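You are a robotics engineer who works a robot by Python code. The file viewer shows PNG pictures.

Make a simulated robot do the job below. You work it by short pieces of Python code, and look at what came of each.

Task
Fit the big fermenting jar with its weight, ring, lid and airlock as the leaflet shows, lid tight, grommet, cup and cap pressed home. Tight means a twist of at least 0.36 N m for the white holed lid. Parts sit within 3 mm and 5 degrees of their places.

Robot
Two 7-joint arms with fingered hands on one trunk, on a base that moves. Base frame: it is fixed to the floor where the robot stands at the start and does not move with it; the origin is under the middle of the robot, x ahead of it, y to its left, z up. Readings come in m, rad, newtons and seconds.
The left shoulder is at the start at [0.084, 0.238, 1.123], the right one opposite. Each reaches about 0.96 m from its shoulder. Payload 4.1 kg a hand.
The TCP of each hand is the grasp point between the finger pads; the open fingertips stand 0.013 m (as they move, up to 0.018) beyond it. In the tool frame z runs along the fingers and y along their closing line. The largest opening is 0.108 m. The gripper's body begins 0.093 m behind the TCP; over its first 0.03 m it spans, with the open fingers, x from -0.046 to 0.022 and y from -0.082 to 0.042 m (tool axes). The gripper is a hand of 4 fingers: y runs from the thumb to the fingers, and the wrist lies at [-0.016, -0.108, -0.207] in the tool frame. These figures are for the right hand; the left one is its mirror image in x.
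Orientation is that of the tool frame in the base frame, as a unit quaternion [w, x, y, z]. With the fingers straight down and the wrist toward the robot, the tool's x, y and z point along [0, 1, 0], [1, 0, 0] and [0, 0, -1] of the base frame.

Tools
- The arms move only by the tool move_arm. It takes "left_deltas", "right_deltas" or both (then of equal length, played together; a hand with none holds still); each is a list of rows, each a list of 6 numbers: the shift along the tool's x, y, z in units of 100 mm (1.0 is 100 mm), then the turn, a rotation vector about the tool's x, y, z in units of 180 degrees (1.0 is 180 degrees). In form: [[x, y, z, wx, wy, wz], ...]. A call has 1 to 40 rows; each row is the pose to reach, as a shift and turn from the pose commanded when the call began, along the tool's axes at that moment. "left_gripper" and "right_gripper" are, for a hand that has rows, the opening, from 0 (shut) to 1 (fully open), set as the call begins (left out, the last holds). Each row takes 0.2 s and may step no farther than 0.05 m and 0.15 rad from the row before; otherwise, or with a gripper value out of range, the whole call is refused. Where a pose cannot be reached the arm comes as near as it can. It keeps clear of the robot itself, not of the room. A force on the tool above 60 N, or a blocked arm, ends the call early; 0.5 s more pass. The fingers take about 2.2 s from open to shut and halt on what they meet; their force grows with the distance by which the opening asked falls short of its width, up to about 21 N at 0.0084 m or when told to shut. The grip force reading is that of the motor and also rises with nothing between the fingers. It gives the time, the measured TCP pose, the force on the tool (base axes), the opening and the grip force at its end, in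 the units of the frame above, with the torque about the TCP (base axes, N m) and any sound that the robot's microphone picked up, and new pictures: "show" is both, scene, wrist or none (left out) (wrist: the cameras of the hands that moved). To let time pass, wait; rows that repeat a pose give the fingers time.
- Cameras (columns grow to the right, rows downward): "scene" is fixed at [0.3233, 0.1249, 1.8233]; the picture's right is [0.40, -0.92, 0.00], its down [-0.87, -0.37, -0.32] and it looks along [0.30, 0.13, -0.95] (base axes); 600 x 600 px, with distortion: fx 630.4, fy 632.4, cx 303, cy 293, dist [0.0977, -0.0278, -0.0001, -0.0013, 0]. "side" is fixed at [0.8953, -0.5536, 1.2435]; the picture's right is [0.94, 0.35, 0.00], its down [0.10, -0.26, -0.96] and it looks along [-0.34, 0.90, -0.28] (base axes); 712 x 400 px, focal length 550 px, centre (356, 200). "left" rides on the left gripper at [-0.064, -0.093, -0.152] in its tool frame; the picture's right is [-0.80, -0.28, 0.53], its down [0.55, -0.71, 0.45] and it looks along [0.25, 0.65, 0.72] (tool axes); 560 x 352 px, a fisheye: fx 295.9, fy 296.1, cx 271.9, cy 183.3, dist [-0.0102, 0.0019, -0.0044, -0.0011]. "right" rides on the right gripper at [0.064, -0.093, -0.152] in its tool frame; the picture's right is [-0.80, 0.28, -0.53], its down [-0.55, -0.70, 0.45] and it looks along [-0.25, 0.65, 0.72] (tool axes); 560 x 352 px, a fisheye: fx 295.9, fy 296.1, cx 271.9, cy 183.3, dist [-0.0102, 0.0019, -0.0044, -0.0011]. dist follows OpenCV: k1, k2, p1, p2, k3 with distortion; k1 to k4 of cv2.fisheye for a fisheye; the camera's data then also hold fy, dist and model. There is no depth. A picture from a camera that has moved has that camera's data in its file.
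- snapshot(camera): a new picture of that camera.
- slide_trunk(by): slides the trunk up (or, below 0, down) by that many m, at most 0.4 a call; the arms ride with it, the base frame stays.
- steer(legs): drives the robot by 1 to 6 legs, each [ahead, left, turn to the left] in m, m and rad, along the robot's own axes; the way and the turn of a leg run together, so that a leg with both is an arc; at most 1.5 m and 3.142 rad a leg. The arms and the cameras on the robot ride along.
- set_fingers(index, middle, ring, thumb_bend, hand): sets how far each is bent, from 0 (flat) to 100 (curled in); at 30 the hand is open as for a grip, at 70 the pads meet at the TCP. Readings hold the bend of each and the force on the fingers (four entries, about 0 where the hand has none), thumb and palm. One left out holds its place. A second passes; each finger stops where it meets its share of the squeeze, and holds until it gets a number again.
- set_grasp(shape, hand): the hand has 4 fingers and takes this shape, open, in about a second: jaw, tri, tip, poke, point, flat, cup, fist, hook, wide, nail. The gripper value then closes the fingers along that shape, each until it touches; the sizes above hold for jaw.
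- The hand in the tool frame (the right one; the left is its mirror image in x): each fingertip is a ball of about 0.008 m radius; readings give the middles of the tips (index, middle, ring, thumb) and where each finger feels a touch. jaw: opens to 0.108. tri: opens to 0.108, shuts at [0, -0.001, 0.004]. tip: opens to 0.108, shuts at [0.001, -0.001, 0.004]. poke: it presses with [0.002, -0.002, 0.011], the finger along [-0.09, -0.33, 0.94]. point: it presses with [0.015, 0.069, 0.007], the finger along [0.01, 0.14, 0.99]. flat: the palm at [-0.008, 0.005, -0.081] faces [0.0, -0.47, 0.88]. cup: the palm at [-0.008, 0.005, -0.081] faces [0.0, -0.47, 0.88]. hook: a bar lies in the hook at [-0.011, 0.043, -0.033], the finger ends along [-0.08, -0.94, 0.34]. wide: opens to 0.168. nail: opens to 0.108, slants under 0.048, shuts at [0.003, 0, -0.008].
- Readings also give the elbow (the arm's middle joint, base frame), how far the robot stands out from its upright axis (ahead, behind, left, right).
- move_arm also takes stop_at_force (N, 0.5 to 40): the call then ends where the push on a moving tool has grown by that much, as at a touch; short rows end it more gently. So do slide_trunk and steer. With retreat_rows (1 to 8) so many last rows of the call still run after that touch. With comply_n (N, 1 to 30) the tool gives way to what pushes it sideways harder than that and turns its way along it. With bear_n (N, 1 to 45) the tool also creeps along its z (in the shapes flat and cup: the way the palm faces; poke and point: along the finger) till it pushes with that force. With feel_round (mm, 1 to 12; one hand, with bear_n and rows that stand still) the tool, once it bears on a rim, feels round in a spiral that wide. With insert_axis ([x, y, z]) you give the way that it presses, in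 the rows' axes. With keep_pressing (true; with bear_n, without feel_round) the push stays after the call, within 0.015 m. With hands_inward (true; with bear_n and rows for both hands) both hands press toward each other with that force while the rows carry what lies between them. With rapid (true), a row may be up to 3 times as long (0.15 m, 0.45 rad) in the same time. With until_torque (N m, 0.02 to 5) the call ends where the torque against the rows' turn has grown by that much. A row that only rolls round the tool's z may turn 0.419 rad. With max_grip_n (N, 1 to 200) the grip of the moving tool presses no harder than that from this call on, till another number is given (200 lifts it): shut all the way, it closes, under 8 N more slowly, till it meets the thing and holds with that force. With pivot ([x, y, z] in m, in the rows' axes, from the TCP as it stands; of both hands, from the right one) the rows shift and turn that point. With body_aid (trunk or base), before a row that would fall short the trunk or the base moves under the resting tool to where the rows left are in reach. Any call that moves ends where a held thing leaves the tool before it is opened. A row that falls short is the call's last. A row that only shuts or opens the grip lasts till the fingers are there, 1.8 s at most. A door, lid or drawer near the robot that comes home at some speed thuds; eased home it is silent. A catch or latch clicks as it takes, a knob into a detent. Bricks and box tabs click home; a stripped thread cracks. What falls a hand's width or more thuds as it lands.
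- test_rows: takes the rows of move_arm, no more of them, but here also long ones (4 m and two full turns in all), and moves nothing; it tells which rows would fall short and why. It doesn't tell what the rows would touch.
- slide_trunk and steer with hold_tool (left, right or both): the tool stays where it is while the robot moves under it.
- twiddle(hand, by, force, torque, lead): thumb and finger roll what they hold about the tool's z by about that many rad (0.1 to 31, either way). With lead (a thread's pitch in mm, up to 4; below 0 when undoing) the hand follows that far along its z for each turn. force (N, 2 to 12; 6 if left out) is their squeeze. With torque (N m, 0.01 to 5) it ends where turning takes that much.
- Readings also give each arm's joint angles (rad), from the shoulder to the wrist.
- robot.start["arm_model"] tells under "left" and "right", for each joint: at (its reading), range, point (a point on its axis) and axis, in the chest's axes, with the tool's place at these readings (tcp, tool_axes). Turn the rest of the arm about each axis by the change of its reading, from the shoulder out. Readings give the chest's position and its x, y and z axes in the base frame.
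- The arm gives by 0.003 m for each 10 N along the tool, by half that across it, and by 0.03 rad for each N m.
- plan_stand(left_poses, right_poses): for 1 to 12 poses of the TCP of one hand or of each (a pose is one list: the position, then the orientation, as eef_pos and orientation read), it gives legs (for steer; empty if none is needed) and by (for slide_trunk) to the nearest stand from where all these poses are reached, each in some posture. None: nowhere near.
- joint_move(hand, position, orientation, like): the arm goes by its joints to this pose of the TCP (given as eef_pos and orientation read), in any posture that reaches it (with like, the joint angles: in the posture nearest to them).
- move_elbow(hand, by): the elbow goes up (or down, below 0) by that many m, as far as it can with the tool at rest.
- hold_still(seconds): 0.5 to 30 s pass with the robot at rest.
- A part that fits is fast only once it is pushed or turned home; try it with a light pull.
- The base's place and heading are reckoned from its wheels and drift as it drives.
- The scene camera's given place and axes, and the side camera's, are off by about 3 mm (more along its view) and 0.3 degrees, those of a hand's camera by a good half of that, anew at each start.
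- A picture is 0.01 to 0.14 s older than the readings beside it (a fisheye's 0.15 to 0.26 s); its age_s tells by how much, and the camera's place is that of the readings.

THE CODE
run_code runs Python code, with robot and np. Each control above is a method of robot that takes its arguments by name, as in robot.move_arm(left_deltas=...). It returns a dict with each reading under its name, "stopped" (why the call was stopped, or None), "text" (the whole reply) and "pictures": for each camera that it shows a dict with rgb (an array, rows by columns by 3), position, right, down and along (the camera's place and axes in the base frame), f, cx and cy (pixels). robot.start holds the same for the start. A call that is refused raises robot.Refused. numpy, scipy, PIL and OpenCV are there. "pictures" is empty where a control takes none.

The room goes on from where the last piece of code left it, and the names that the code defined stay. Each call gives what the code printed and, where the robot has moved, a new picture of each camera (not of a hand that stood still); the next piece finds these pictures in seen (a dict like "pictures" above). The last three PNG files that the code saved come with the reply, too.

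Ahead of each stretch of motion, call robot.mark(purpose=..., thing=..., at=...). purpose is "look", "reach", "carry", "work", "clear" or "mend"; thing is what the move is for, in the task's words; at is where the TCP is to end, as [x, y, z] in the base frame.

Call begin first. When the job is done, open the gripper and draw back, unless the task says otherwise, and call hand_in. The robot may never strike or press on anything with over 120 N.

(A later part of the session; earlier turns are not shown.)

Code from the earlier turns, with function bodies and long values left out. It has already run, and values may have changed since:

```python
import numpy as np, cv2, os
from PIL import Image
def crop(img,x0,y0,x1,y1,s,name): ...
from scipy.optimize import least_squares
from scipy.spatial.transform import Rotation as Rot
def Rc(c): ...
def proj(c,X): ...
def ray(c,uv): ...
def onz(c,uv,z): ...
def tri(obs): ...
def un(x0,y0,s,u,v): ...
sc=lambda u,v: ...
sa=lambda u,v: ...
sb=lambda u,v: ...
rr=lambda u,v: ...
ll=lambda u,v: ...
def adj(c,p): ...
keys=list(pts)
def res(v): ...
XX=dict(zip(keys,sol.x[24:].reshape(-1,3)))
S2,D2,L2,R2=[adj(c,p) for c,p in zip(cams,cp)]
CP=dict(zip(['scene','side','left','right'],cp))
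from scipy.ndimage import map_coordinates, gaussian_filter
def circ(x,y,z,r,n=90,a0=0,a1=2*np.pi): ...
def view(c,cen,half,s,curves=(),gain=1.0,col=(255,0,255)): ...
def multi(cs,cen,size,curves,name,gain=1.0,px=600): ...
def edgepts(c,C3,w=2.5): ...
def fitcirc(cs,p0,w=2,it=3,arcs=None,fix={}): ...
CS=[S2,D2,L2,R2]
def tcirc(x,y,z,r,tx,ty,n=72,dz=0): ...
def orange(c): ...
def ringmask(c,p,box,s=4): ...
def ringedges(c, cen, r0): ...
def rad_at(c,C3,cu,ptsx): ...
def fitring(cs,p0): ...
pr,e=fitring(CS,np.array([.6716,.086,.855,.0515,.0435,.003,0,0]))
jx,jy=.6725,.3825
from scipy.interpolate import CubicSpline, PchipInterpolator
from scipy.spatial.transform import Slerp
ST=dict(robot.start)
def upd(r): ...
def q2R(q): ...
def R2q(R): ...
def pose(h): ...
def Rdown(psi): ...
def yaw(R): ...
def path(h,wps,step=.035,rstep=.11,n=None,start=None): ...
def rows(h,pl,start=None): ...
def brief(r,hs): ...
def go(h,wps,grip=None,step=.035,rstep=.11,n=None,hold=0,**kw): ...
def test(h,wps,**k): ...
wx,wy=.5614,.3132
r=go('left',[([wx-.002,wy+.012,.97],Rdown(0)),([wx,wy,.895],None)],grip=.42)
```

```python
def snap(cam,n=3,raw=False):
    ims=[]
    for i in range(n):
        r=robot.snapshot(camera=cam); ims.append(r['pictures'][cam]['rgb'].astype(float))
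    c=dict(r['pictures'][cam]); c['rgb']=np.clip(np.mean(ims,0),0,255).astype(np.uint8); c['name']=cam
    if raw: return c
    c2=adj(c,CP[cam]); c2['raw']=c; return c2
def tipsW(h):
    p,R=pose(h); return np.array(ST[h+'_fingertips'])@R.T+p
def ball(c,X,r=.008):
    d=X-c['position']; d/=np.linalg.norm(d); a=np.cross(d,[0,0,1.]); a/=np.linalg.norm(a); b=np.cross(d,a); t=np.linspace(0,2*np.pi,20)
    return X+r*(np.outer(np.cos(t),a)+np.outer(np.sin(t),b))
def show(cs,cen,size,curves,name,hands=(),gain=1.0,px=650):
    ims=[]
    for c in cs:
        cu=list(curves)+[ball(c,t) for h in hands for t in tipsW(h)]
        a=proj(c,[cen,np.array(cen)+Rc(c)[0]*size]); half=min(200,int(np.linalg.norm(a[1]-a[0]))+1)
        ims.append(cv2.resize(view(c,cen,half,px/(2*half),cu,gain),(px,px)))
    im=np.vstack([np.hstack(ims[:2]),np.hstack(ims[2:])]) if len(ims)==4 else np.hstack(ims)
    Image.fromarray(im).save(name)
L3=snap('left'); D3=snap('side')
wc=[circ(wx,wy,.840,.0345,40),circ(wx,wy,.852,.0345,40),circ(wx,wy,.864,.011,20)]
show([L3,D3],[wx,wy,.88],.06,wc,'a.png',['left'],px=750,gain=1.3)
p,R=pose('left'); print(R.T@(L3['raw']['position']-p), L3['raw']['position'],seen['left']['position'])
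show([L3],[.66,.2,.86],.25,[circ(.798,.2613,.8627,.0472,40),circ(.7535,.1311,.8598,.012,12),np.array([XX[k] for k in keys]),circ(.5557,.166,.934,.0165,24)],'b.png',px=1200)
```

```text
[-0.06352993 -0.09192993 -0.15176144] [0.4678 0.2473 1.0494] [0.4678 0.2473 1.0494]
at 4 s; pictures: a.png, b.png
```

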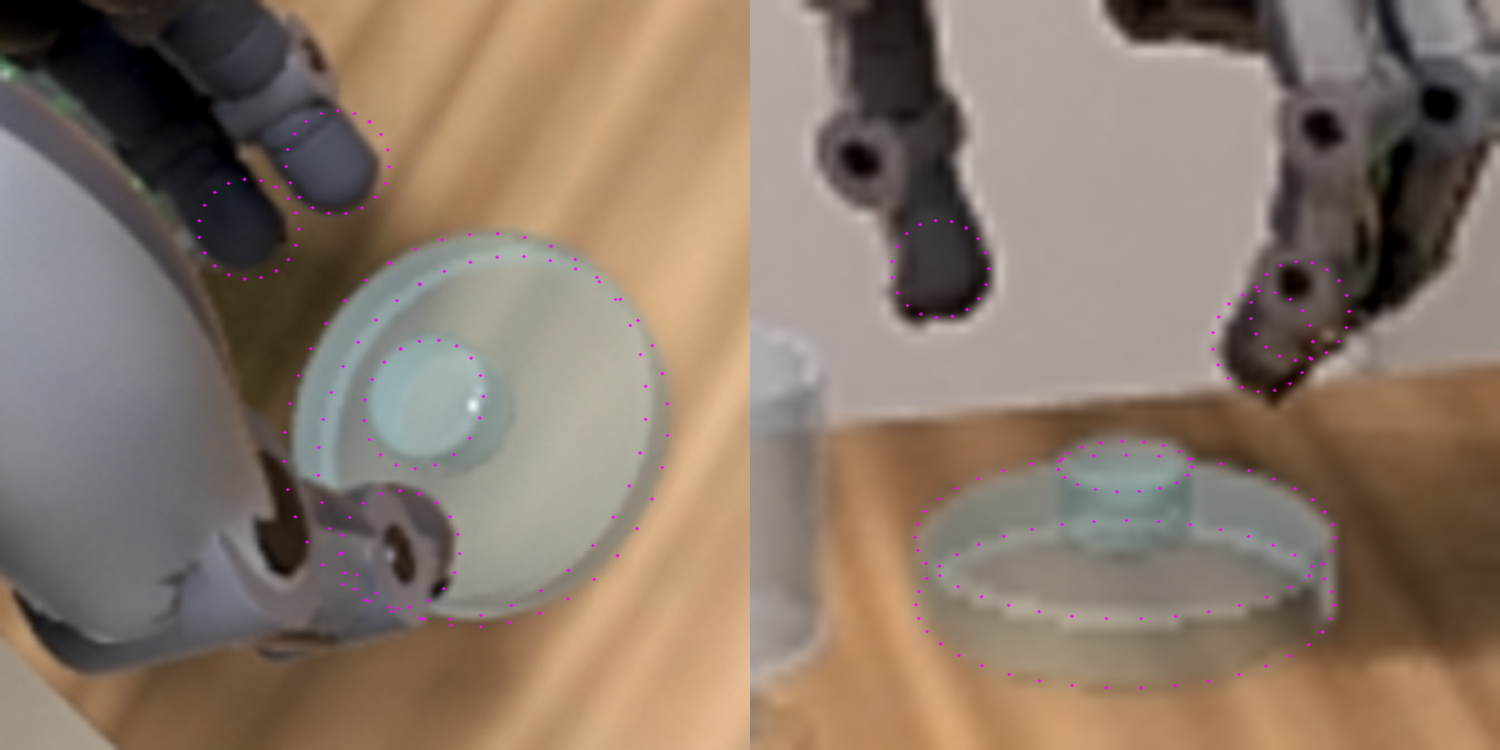

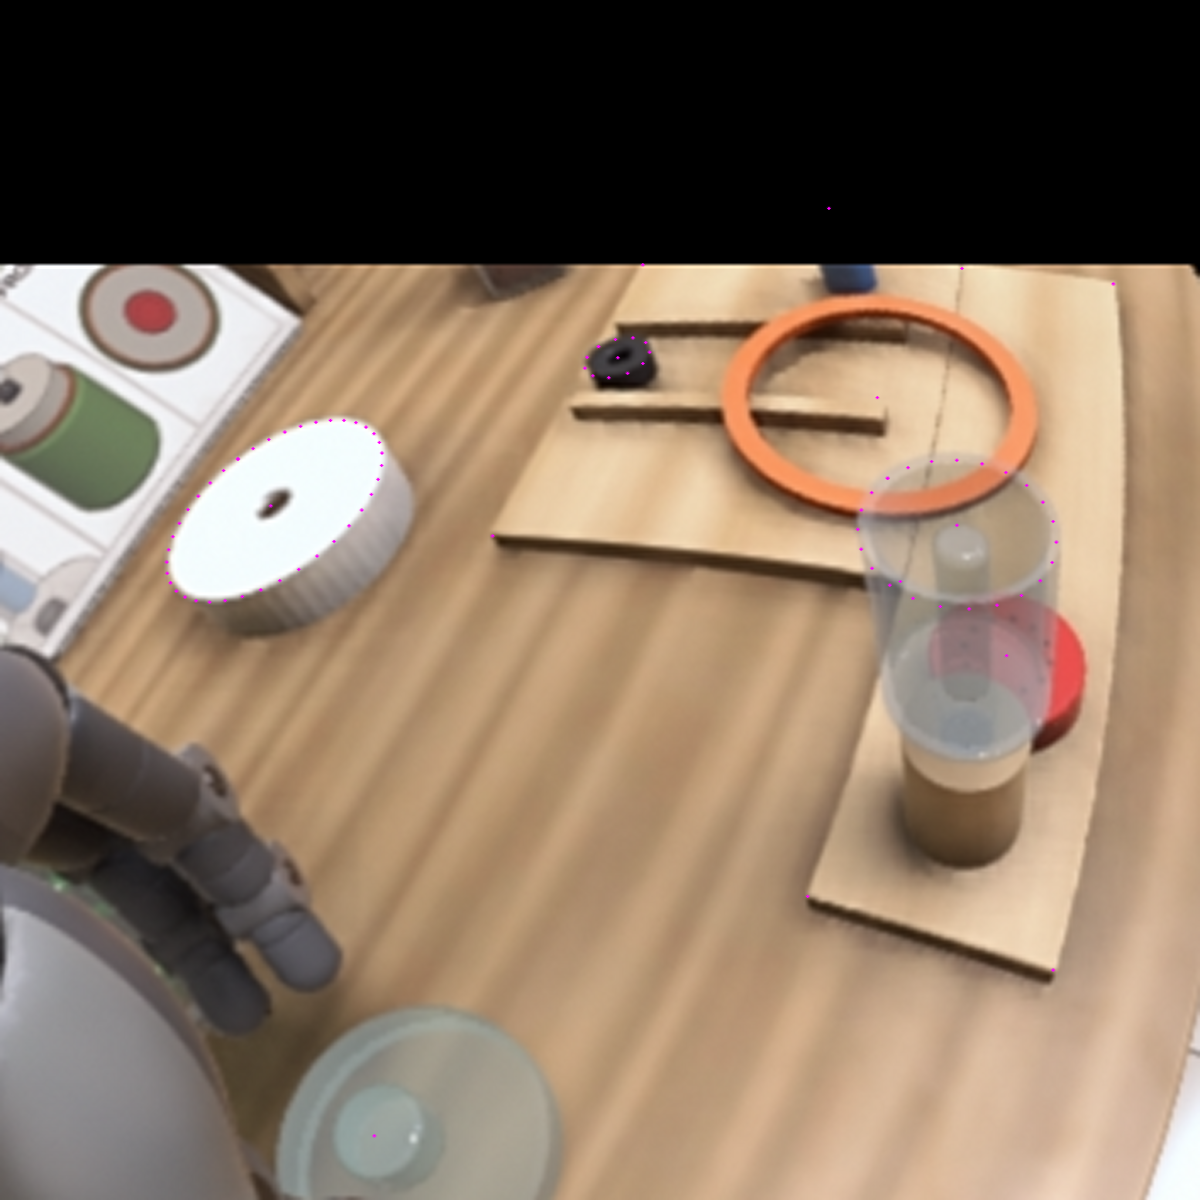

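```python
r=go('left',[([wx-.0005,wy,.8655],Rdown(0))],step=.01,stop_at_force=4)
def shut(h,g=0,n=1,**kw):
    r=upd(robot.move_arm(**{h+'_deltas':[[0]*6]*n,h+'_gripper':g},**kw)); brief(r,[h]); return r
r=shut('left',0,max_grip_n=12)
L3=snap('left'); D3=snap('side')
show([L3,D3],[wx,wy,.87],.06,wc,'a.png',['left'],px=750,gain=1.3)
```

```text
t 5.9 stopped: None
left p [0.5617 0.3138 0.8666] yaw 0.0 z [ 0.006  0.    -1.   ] F [0.1, -0.8, 2.7] T [0.0, -0.1, 0.0] w 0.0449 gf 0.1
  tips [[-0.0094, 0.0303, 0.003], [0.0092, 0.03, 0.0044], [0.0271, -0.0078, -0.0601], [0.0028, -0.0305, 0.0032]] ff [2.0, 0.8, 0.0, 0.0, 0.1, 0.1] bend [54.0, 53.0, 95.0, 54.0]
  q [0.461, 1.145, -0.539, 2.34, 0.695, -1.44, 1.052] elbow [0.2218, 0.5674, 0.9865]
  > left_touch: [[-0.0062, 0.0316, 0.0128], [0.0124, 0.0289, 0.0125], -, -]
  > left joints allow a turn about the tool's z of: [4.189, -1.571]
t 6.8 stopped: None
left p [0.5622 0.314  0.8669] yaw 0.2 z [ 0.004 -0.001 -1.   ] F [0.1, 0.2, 3.6] T [-0.05, -0.06, 0.01] w 0.035 gf 0.0
  tips [[-0.0088, 0.0243, 0.0041], [0.0088, 0.0226, 0.0046], [0.0271, -0.0078, -0.0601], [0.0022, -0.0297, 0.0028]] ff [3.2, 0.1, 0.0, 0.0, 0.8, 0.0] bend [58.0, 60.0, 95.0, 55.0]
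  q [0.461, 1.145, -0.538, 2.34, 0.696, -1.44, 1.052] elbow [0.2224, 0.5708, 0.9838]
  > left_mean force: [-0.34, 0.18, 3.33]
  > left_touch: [[-0.0116, 0.0245, 0.0129], -, -, [0.0005, -0.033, 0.0128]]
  > right_mean force: [0.05, -0.11, 0.07]
  > left joints allow a turn about the tool's z of: [4.189, -1.571]
at 7 s; pictures: scene, left, side, a.png
```

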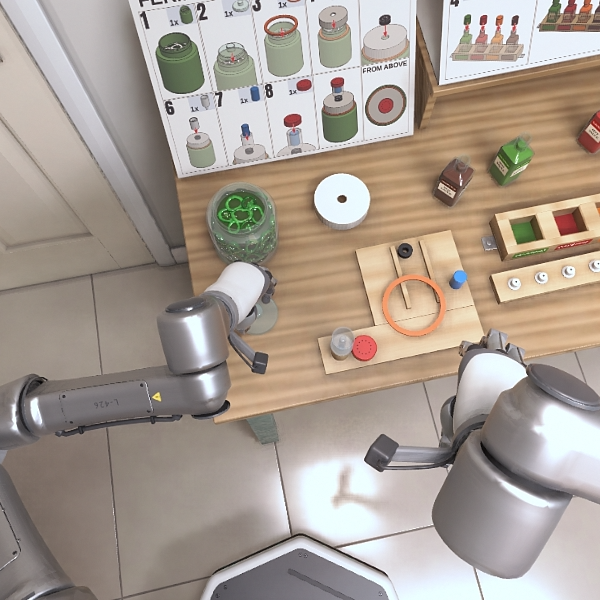

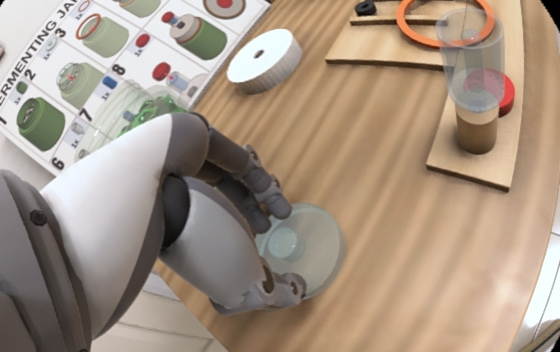

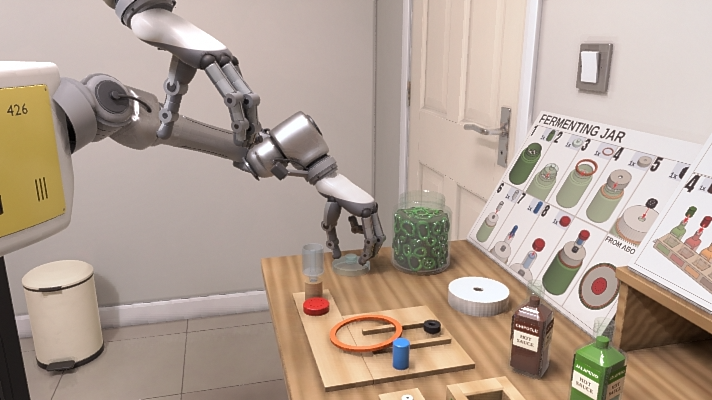

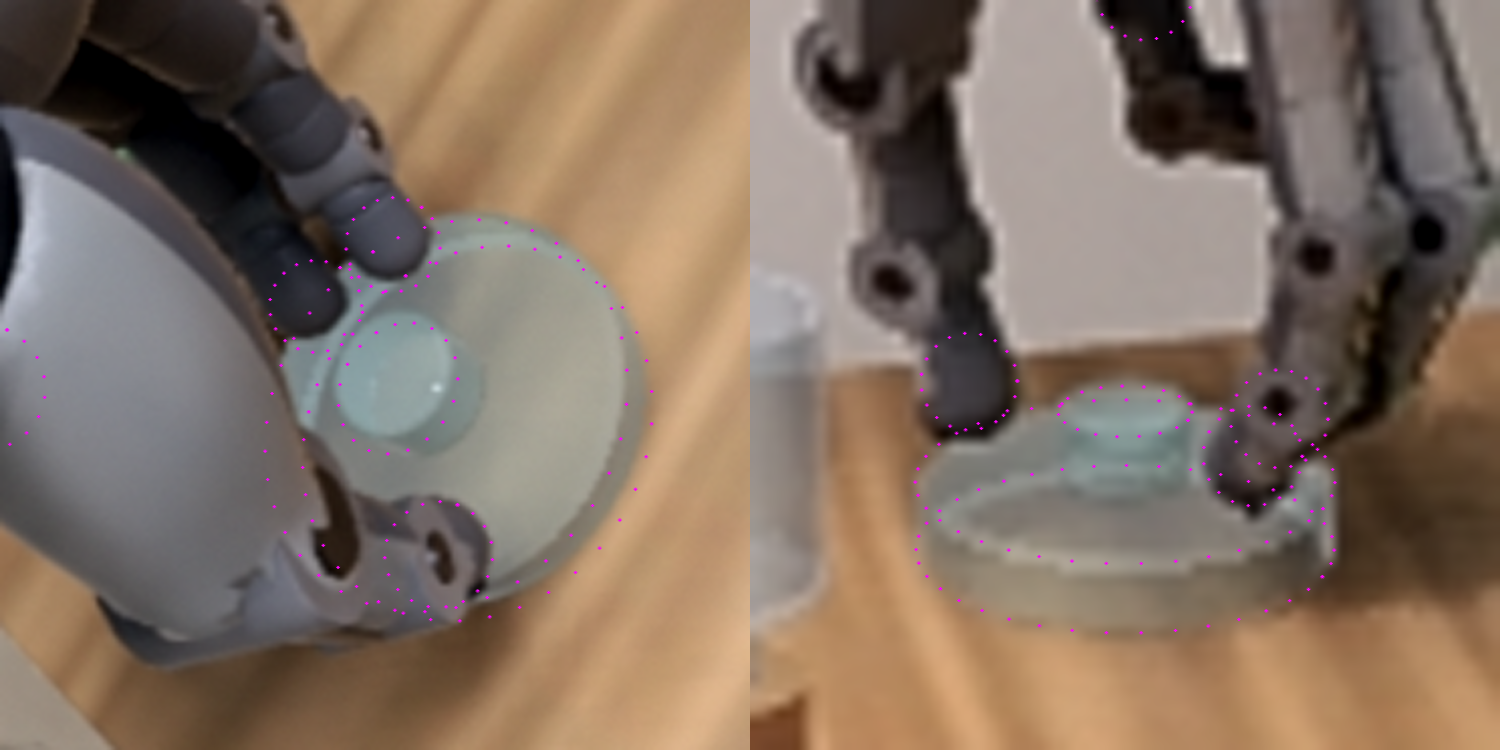

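```python
def rel(h,d,n=1,hold=0,grip=None,**kw):
    p,R=pose(h); dl=R.T@np.array(d,float)*10
    rw=[np.r_[dl*(i+1)/n,0,0,0].tolist() for i in range(n)]; rw+=[rw[-1]]*hold
    a={h+'_deltas':rw}
    if grip is not None:a[h+'_gripper']=grip
    r=upd(robot.move_arm(**a,**kw)); brief(r,[h]); return r
r=rel('left',[0,0,.002],1,hold=4,grip=0,max_grip_n=12)
L3=snap('left'); D3=snap('side')
wc=[circ(wx,wy,.8415,.0345,40),circ(wx,wy,.8535,.0345,40),circ(wx,wy,.8655,.011,20)]
show([L3,D3],[wx,wy,.87],.06,wc,'a.png',['left'],px=750,gain=1.3)
```

```text
t 8.3 stopped: None
left p [0.5615 0.3139 0.8671] yaw 0.0 z [ 0.003  0.    -1.   ] F [-0.2, -1.2, 0.4] T [0.0, 0.04, -0.04] w 0.0164 gf 8.7
  tips [[-0.0084, 0.011, 0.0035], [0.0089, 0.0075, 0.0029], [0.0263, -0.008, -0.0631], [0.0018, -0.0221, 0.003]] ff [2.7, 0.8, 0.1, 0.0, 3.7, 0.0] bend [68.0, 70.0, 97.0, 59.0]
  q [0.463, 1.145, -0.539, 2.342, 0.7, -1.443, 1.052] elbow [0.2227, 0.5673, 0.9875]
  > left_mean force: [0.57, 0.24, 1.07]
  > left_touch: [[-0.0065, 0.0048, 0.0039], [0.0045, 0.0034, 0.0029], -, [-0.0012, -0.0158, 0.0033]]
  > right_mean force: [0.16, 0.18, 0.1]
  > left joints allow a turn about the tool's z of: [4.189, -1.571]
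at 8 s; pictures: scene, left, side, a.png
```

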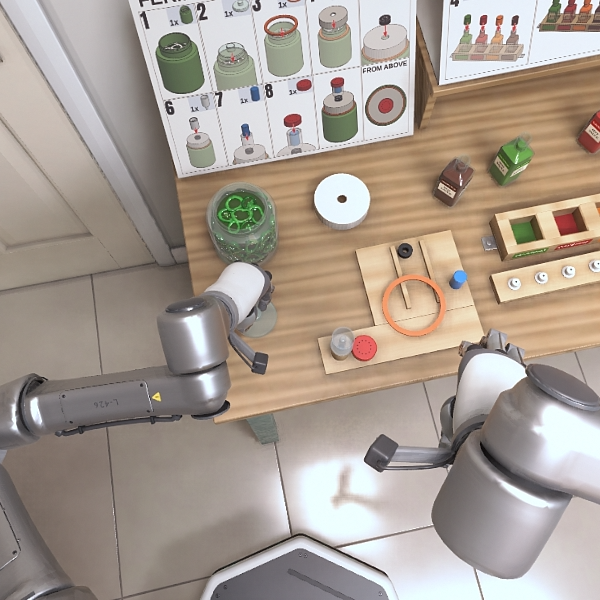

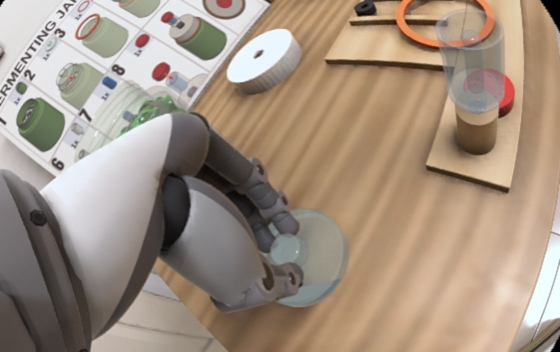

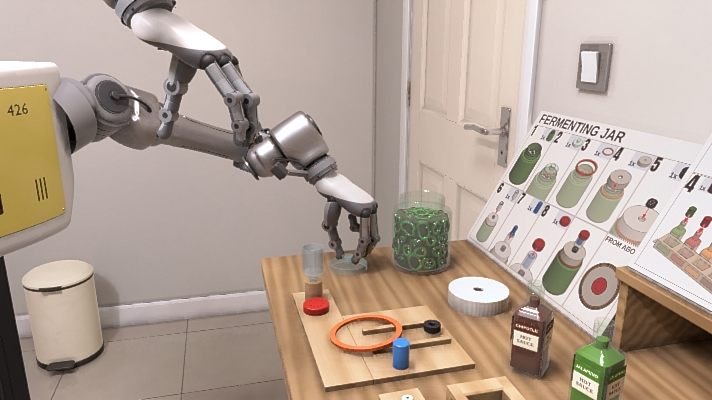

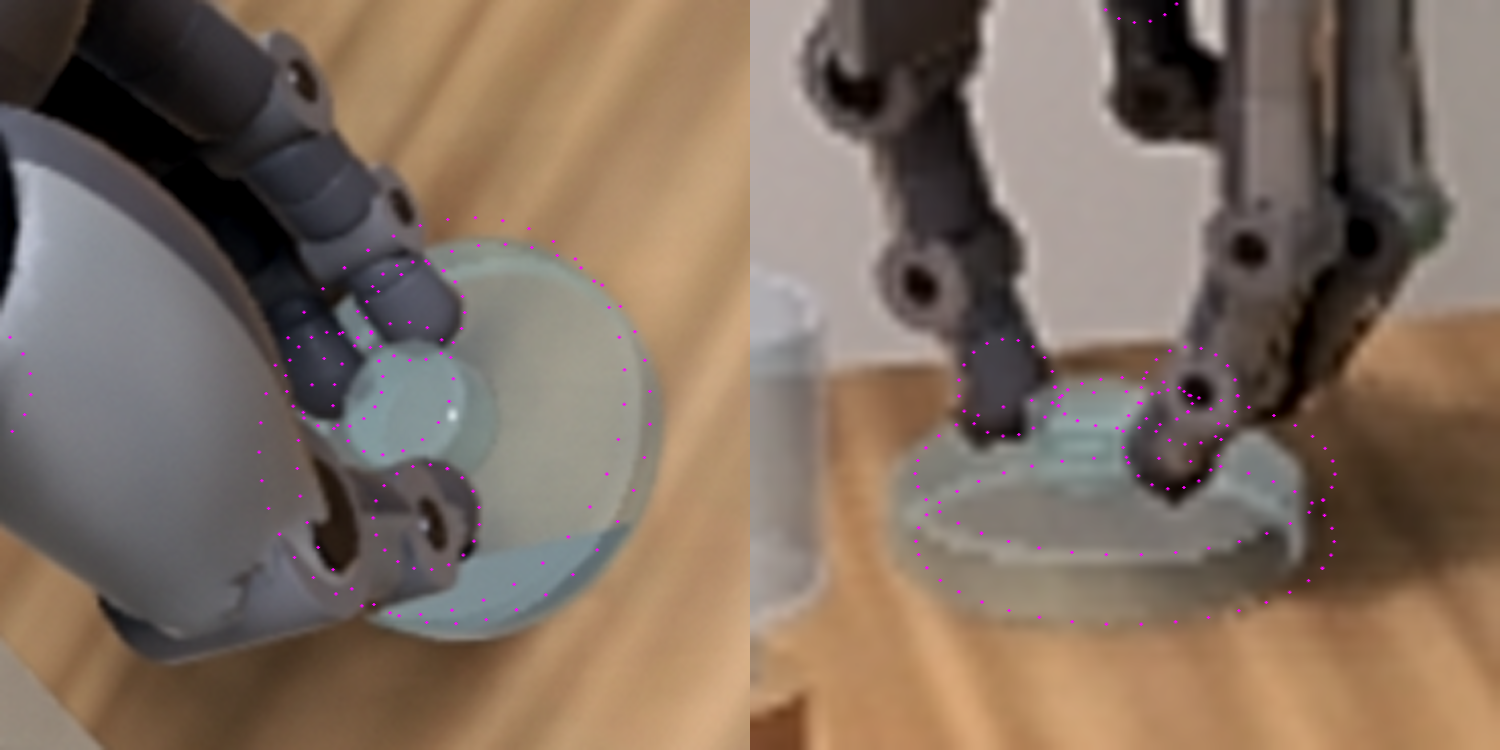

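```python
jx,jy=.672,.382
robot.mark(purpose='carry',thing='glass weight',at=[jx+.0055,jy+.0015,.965])
p,R=pose('left')
r=go('left',[(p+[0,0,.03],None),([p[0]+.012,p[1]+.008,.99],None),([.63,.355,1.025],None),([jx+.0055,jy+.0015,1.005],Rdown(0))],step=.025)
L3=snap('left'); D3=snap('side')
def held(h,off,r,n=40):
    p,R=pose(h); return (circ(0,0,0,r,n)+off)@R.T+p
jc=[circ(jx,jy,.9675,.0415,50),circ(jx,jy,.9675,.0375,50)]
show([L3,D3],[jx,jy,.98],.07,jc+[held('left',[-.0015,-.0055,.0135],.0345),held('left',[-.0015,-.0055,.0255],.0345)],'a.png',px=750,gain=1.5)
show([L3,D3],[jx,jy,.98],.07,[],'b.png',px=750,gain=1.5)
```

```text
t 9.6 stopped: stopped in row 5 (left hand): the held thing left the tool; the commanded pose is now the measured one
left p [0.5632 0.3167 0.9104] yaw 0.0 z [ 0.003  0.    -1.   ] F [0.7, 0.8, -0.1] T [0.0, -0.02, 0.03] w 0.0001 gf 0.1
  tips [[-0.0087, 0.004, 0.0044], [0.0091, 0.0035, 0.0038], [0.0272, -0.0075, -0.0601], [-0.0003, -0.0114, 0.0033]] ff [0.1, 0.0, 0.1, 0.0, 0.0, 0.0] bend [70.0, 71.0, 95.0, 68.0]
  q [0.534, 1.183, -0.483, 2.365, 0.817, -1.503, 1.056] elbow [0.2329, 0.5743, 1.0125]
  > left joints allow a turn about the tool's z of: [4.189, -1.745]
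  > stopped in row 5 (left hand): the held thing left the tool; the commanded pose is now the measured one
at 10 s; pictures: scene, left, side, a.png, b.png
```

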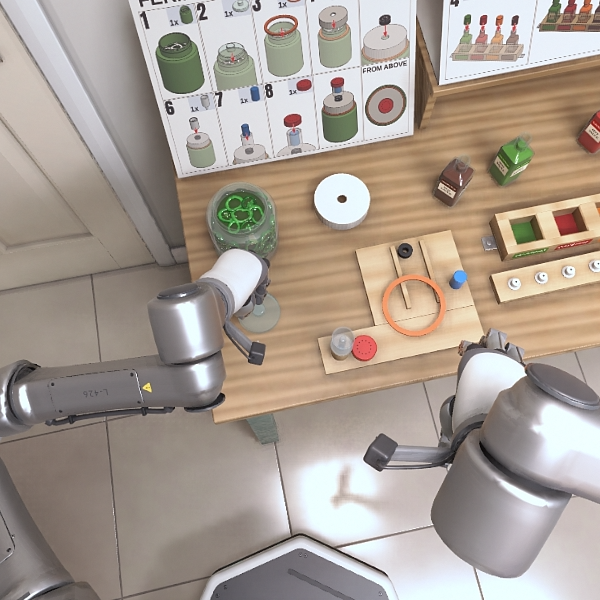

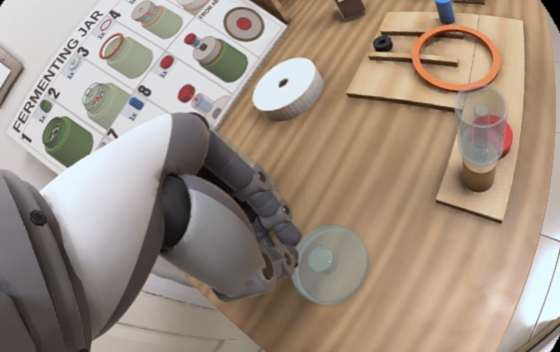

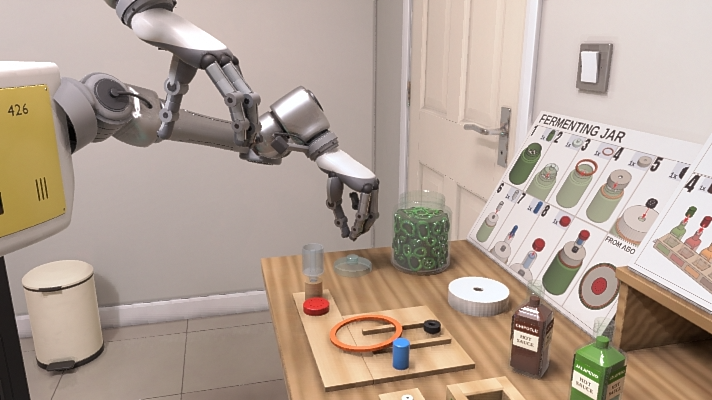

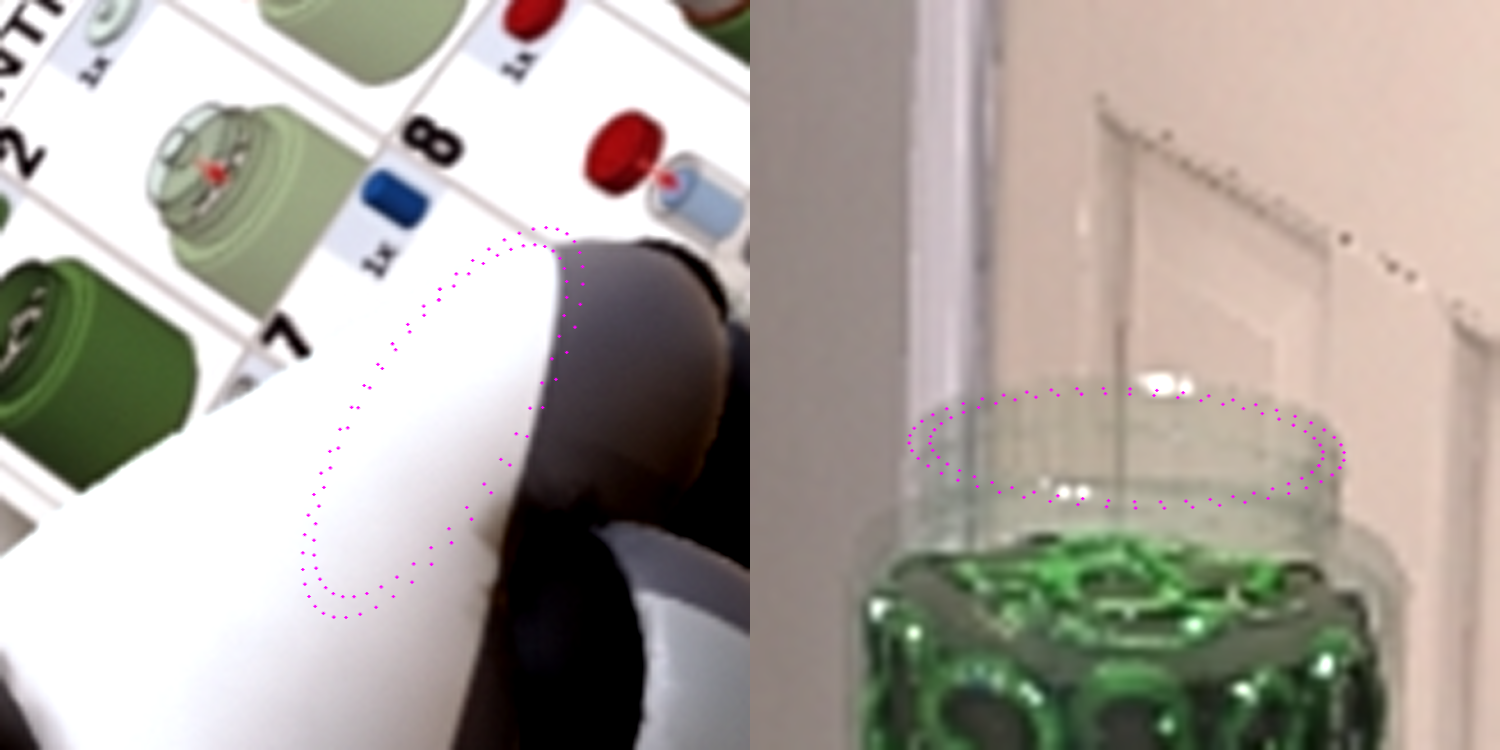

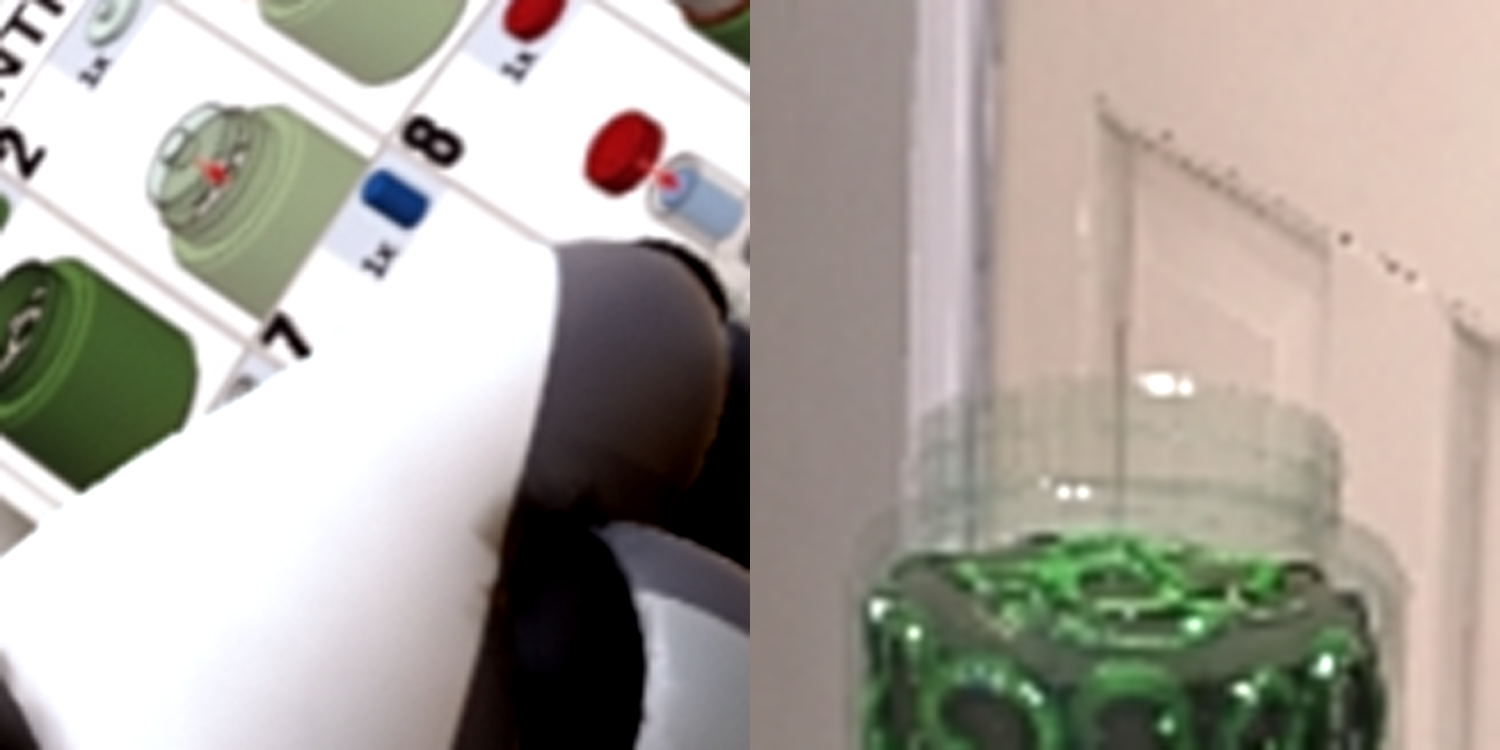

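```python
S3=snap('scene')
pk,e=fitcirc([L3,D3],[.5635,.3135,.8655,.011],w=3); print(pk,e)
wx,wy=pk[:2]
wc=[circ(wx,wy,.8412,.0345,40),circ(wx,wy,.8532,.0345,40),circ(wx,wy,.8652,.011,20)]
show([L3,D3],[wx,wy,.86],.05,wc,'a.png',px=750,gain=1.5)
robot.mark(purpose='mend',thing='glass weight',at=[wx,wy,.88])
r=upd(robot.set_grasp(shape='nail',hand='left')); brief(r,['left'])
r=go('left',[([wx,wy,.885],Rdown(0))],grip=.034/.108,n=6)
L3=snap('left'); D3=snap('side')
show([L3,D3],[wx,wy,.88],.06,wc,'b.png',['left'],px=750,gain=1.3)
```

```text
[0.5652 0.3129 0.8639 0.0118] 0.42
t 10.5 stopped: None
left p [0.563  0.3161 0.9116] yaw 0.0 z [ 0.003  0.    -1.   ] F [0.0, -0.2, 0.6] T [0.03, 0.0, -0.01] w 0.1033 gf 0.0
  tips [[-0.0016, 0.0593, 0.0044], [0.01, -0.0061, -0.0479], [0.0272, -0.0075, -0.0601], [0.0066, -0.0575, 0.0021]] ff [0.1, 0.0, 0.0, 0.0, 0.0, 0.0] bend [31.0, 91.0, 95.0, 30.0]
  q [0.534, 1.183, -0.485, 2.365, 0.815, -1.503, 1.058] elbow [0.2332, 0.5726, 1.0068]
t 12.2 stopped: None
left p [0.5643 0.3126 0.8831] yaw 0.0 z [ 0.  0. -1.] F [-0.4, -0.5, 0.5] T [-0.01, 0.02, 0.02] w 0.043 gf 0.1
  tips [[-0.0009, 0.025, -0.0079], [0.0097, -0.0035, -0.0509], [0.0272, -0.0075, -0.0601], [0.0026, -0.0314, -0.0066]] ff [0.0, 0.0, 0.0, 0.1, 0.0, 0.1] bend [64.0, 93.0, 95.0, 23.0]
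  q [0.499, 1.152, -0.522, 2.347, 0.744, -1.473, 1.054] elbow [0.2339, 0.568, 0.9929]
  > left joints allow a turn about the tool's z of: [4.189, -1.745]
at 12 s; pictures: scene, left, side, a.png, b.png
```

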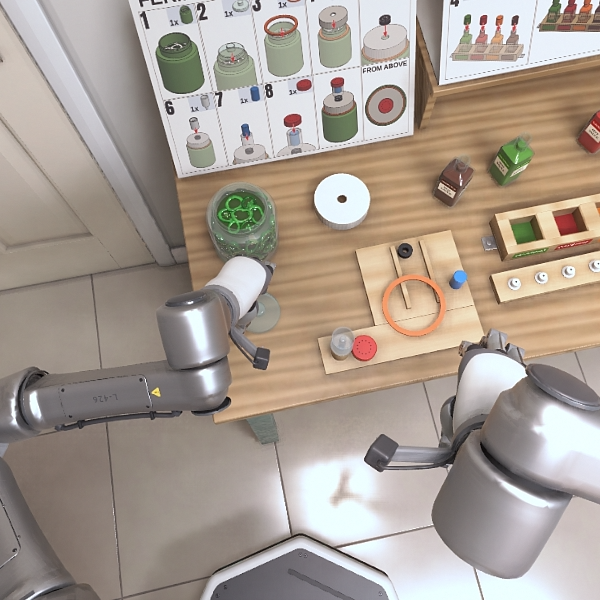

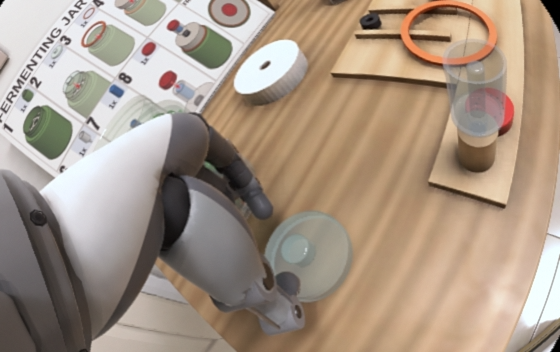

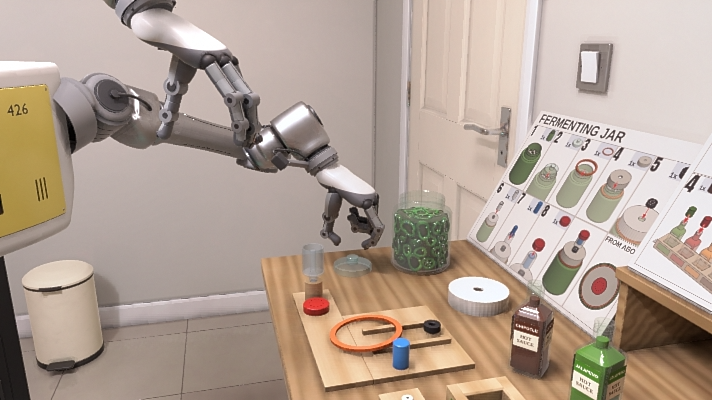

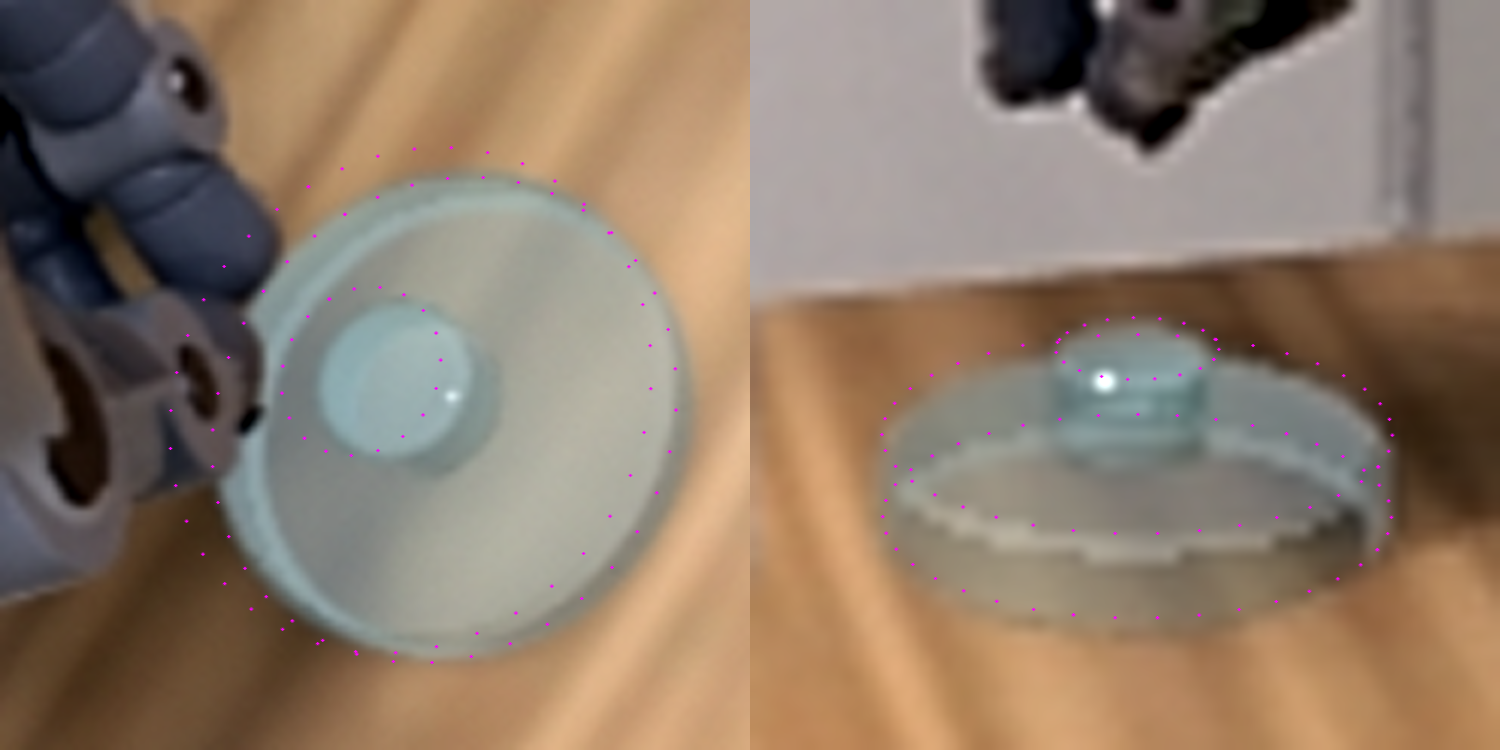

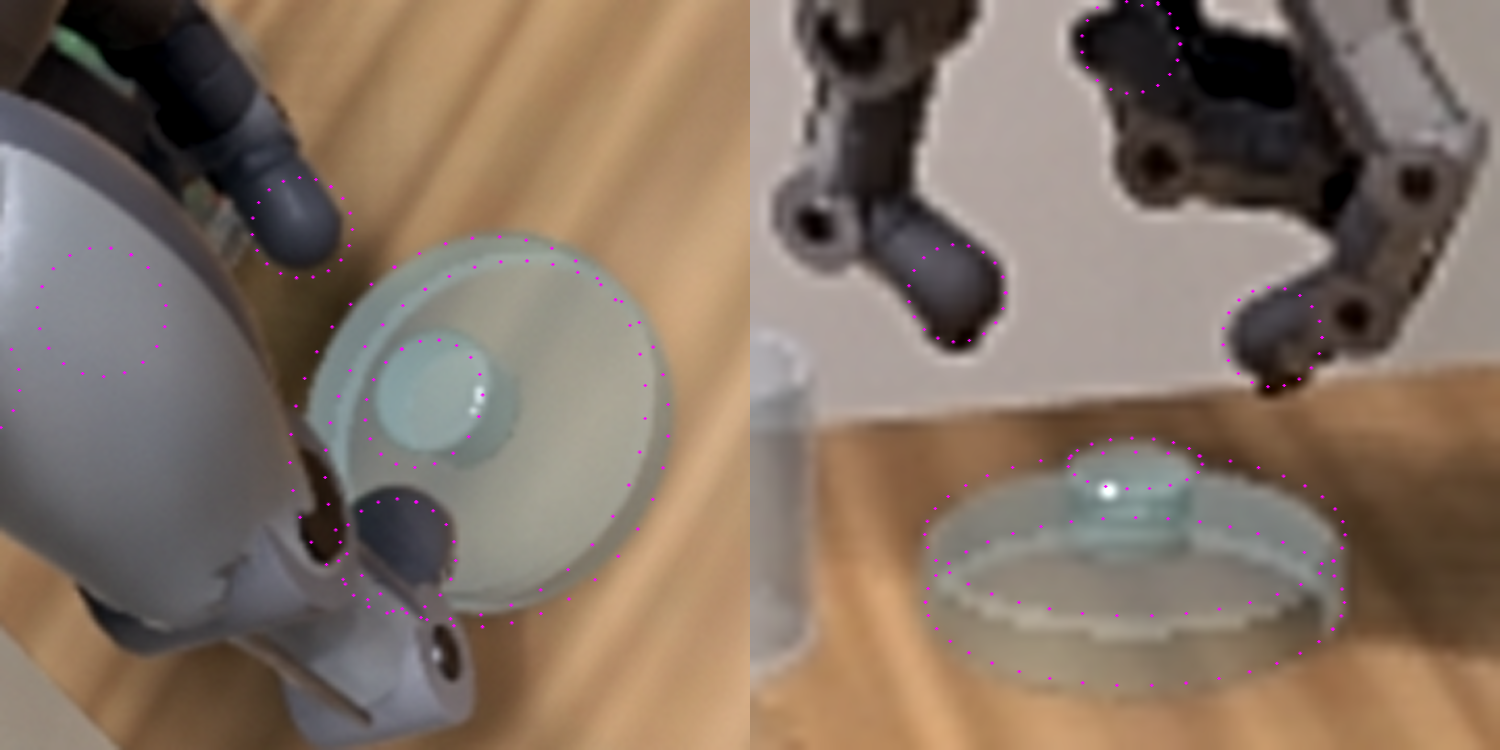

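```python
def uvview(c,cen,size,px,u,v):
    a=proj(c,[cen,np.array(cen)+Rc(c)[0]*size]); half=min(200,int(np.linalg.norm(a[1]-a[0]))+1)
    uv=proj(c,cen)[0]; x0=int(round(uv[0]-half)); y0=int(round(uv[1]-half)); return un(x0,y0,px/(2*half),u,v)
cen=[wx,wy,.88]
kL=uvview(L3,cen,.06,750,432,395); kD=uvview(D3,cen,.06,750,1130-750,468)
print(tri([(L3,kL),(D3,kD)]), onz(L3,[kL],.864))
print(fitcirc([L3],[.5645,.3115,.864,.0105],w=2,fix={2:.864}))
print(pose('left')[0], L3['raw']['position'], Rc(L3['raw'])@pose('left')[1])
```

```text
(array([0.56531907, 0.31073459, 0.86520365]), [[0.2, 0.1], [0.1, -0.0]]) [[0.56609345 0.31125328 0.864     ]]
(array([0.5672, 0.3112, 0.864 , 0.0103]), np.float64(0.24))
[0.5643 0.3126 0.8831] [0.4718 0.2487 1.0346] [[-0.79795415 -0.28178659  0.53279029]
 [ 0.54887722 -0.70494134  0.44921208]
 [ 0.24900396  0.6508871   0.71717711]]
at 12 s; pictures: none, as the robot has not moved
```

```python
wx,wy=.5658,.3112
robot.mark(purpose='mend',thing='glass weight',at=[wx+.002,wy,.855])
r=go('left',[([wx+.002,wy,.868],Rdown(0)),([wx+.002,wy,.8535],None)],step=.008,stop_at_force=2.5)
r=shut('left',0,n=5,max_grip_n=10,bear_n=3)
L3=snap('left'); D3=snap('side')
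wc=[circ(wx,wy,.852,.0345,40),circ(wx,wy,.864,.0105,20)]
show([L3,D3],[wx,wy,.87],.06,wc,'b.png',['left'],px=750,gain=1.3)
```

```text
t 14.2 stopped: None
left p [0.5675 0.3108 0.8553] yaw 0.0 z [ 0.003  0.    -1.   ] F [-0.4, 1.8, -0.2] T [0.0, -0.01, -0.02] w 0.034 gf 0.1
  tips [[-0.0017, 0.0233, -0.0081], [0.0097, -0.0035, -0.0509], [0.0271, -0.0078, -0.0599], [0.0012, -0.0247, -0.0092]] ff [0.2, 0.0, 0.0, 0.0, 0.1, 0.0] bend [65.0, 93.0, 95.0, 29.0]
  q [0.461, 1.117, -0.56, 2.316, 0.667, -1.435, 1.045] elbow [0.2244, 0.5625, 0.9791]
  > left joints allow a turn about the tool's z of: [4.189, -1.745]
t 16.5 stopped: None
left p [0.5677 0.3119 0.8543] yaw 0.0 z [ 0.003  0.    -1.   ] F [-1.0, 1.2, 2.0] T [-0.01, -0.02, 0.01] w 0.0184 gf 9.7
  tips [[-0.0022, 0.0146, -0.0081], [0.0082, -0.0037, -0.0624], [0.0265, -0.0047, -0.0716], [-0.0016, -0.0173, -0.009]] ff [9.7, 0.0, 0.0, 0.1, 10.1, 0.1] bend [72.0, 100.0, 100.0, 29.0]
  q [0.459, 1.115, -0.562, 2.313, 0.663, -1.431, 1.044] elbow [0.2262, 0.5621, 0.9744]
  > left_mean force: [-1.53, 0.52, 2.48]
  > left_touch: [[-0.003, 0.0111, -0.0072], -, -, [-0.0012, -0.012, -0.0091]]
  > right_mean force: [0.04, 0.25, -0.03]
  > left joints allow a turn about the tool's z of: [4.189, -1.745]
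at 16 s; pictures: scene, left, side, b.png
```

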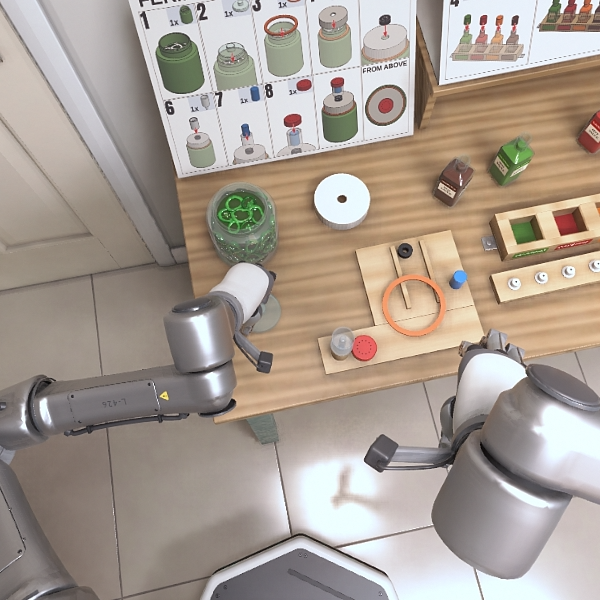

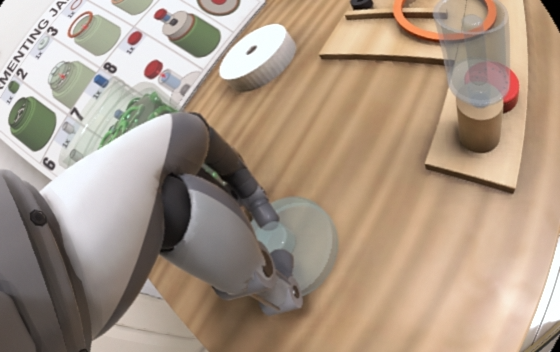

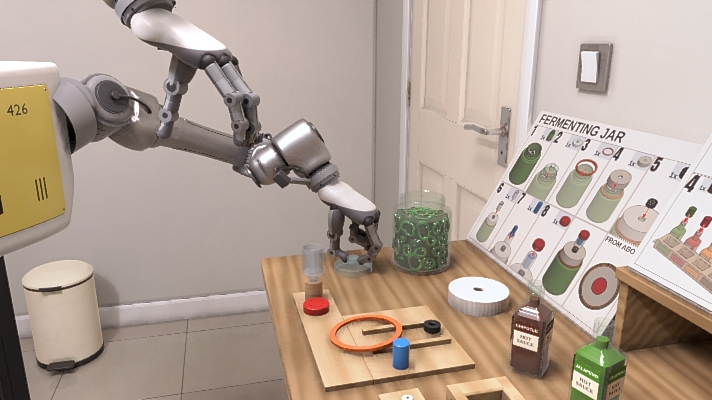

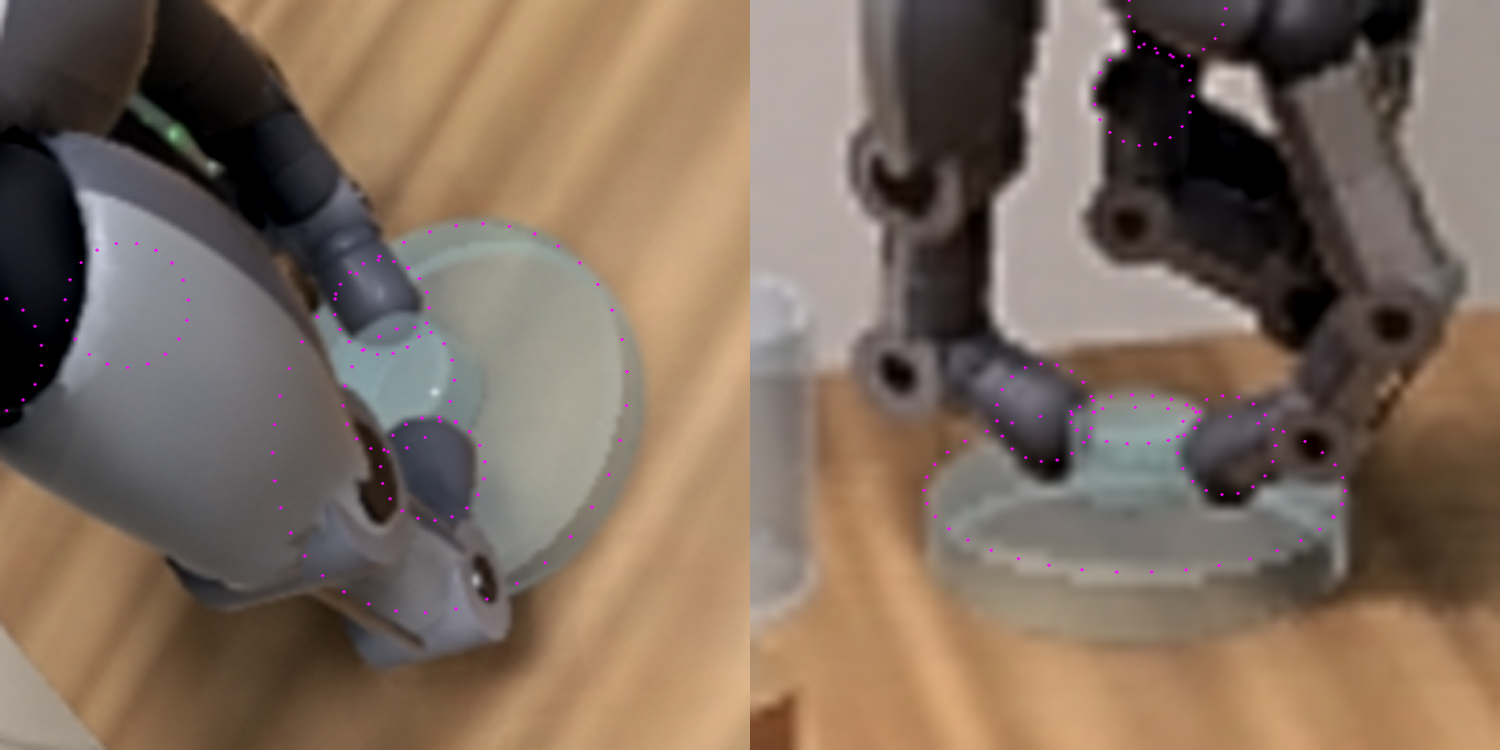

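```python
robot.mark(purpose='carry',thing='glass weight',at=[jx+.0015,jy+.002,.96])
r=rel('left',[0,0,.024],3,hold=1)
ok=r['stopped'] is None and ST['left_grip_width']>.017 and ST['left_finger forces'][0]>7
L3=snap('left'); D3=snap('side')
off=np.array([-.002,-.0013,.0023])
hc=lambda:[held('left',off,.0345),held('left',off+[0,0,.012],.0345)]
show([L3,D3],pose('left')[0],.06,hc(),'a.png',px=750,gain=1.3); print(ok)
```

```text
t 17.8 stopped: None
left p [0.5676 0.3115 0.8771] yaw 0.0 z [ 0.003  0.    -1.   ] F [0.3, 0.1, -1.8] T [0.0, -0.01, 0.02] w 0.0178 gf 10.1
  tips [[-0.0023, 0.0155, -0.0083], [0.0082, -0.0037, -0.0624], [0.0265, -0.0047, -0.0716], [-0.0016, -0.0173, -0.009]] ff [8.6, 0.1, 0.0, 0.0, 8.7, 0.0] bend [72.0, 100.0, 100.0, 29.0]
  q [0.492, 1.138, -0.532, 2.335, 0.723, -1.466, 1.049] elbow [0.2296, 0.5672, 0.9903]
  > left_touch: [[-0.0023, 0.0114, -0.0074], -, -, [-0.0012, -0.0115, -0.0093]]
  > left joints allow a turn about the tool's z of: [4.189, -1.745]
True
at 18 s; pictures: scene, left, side, a.png
```

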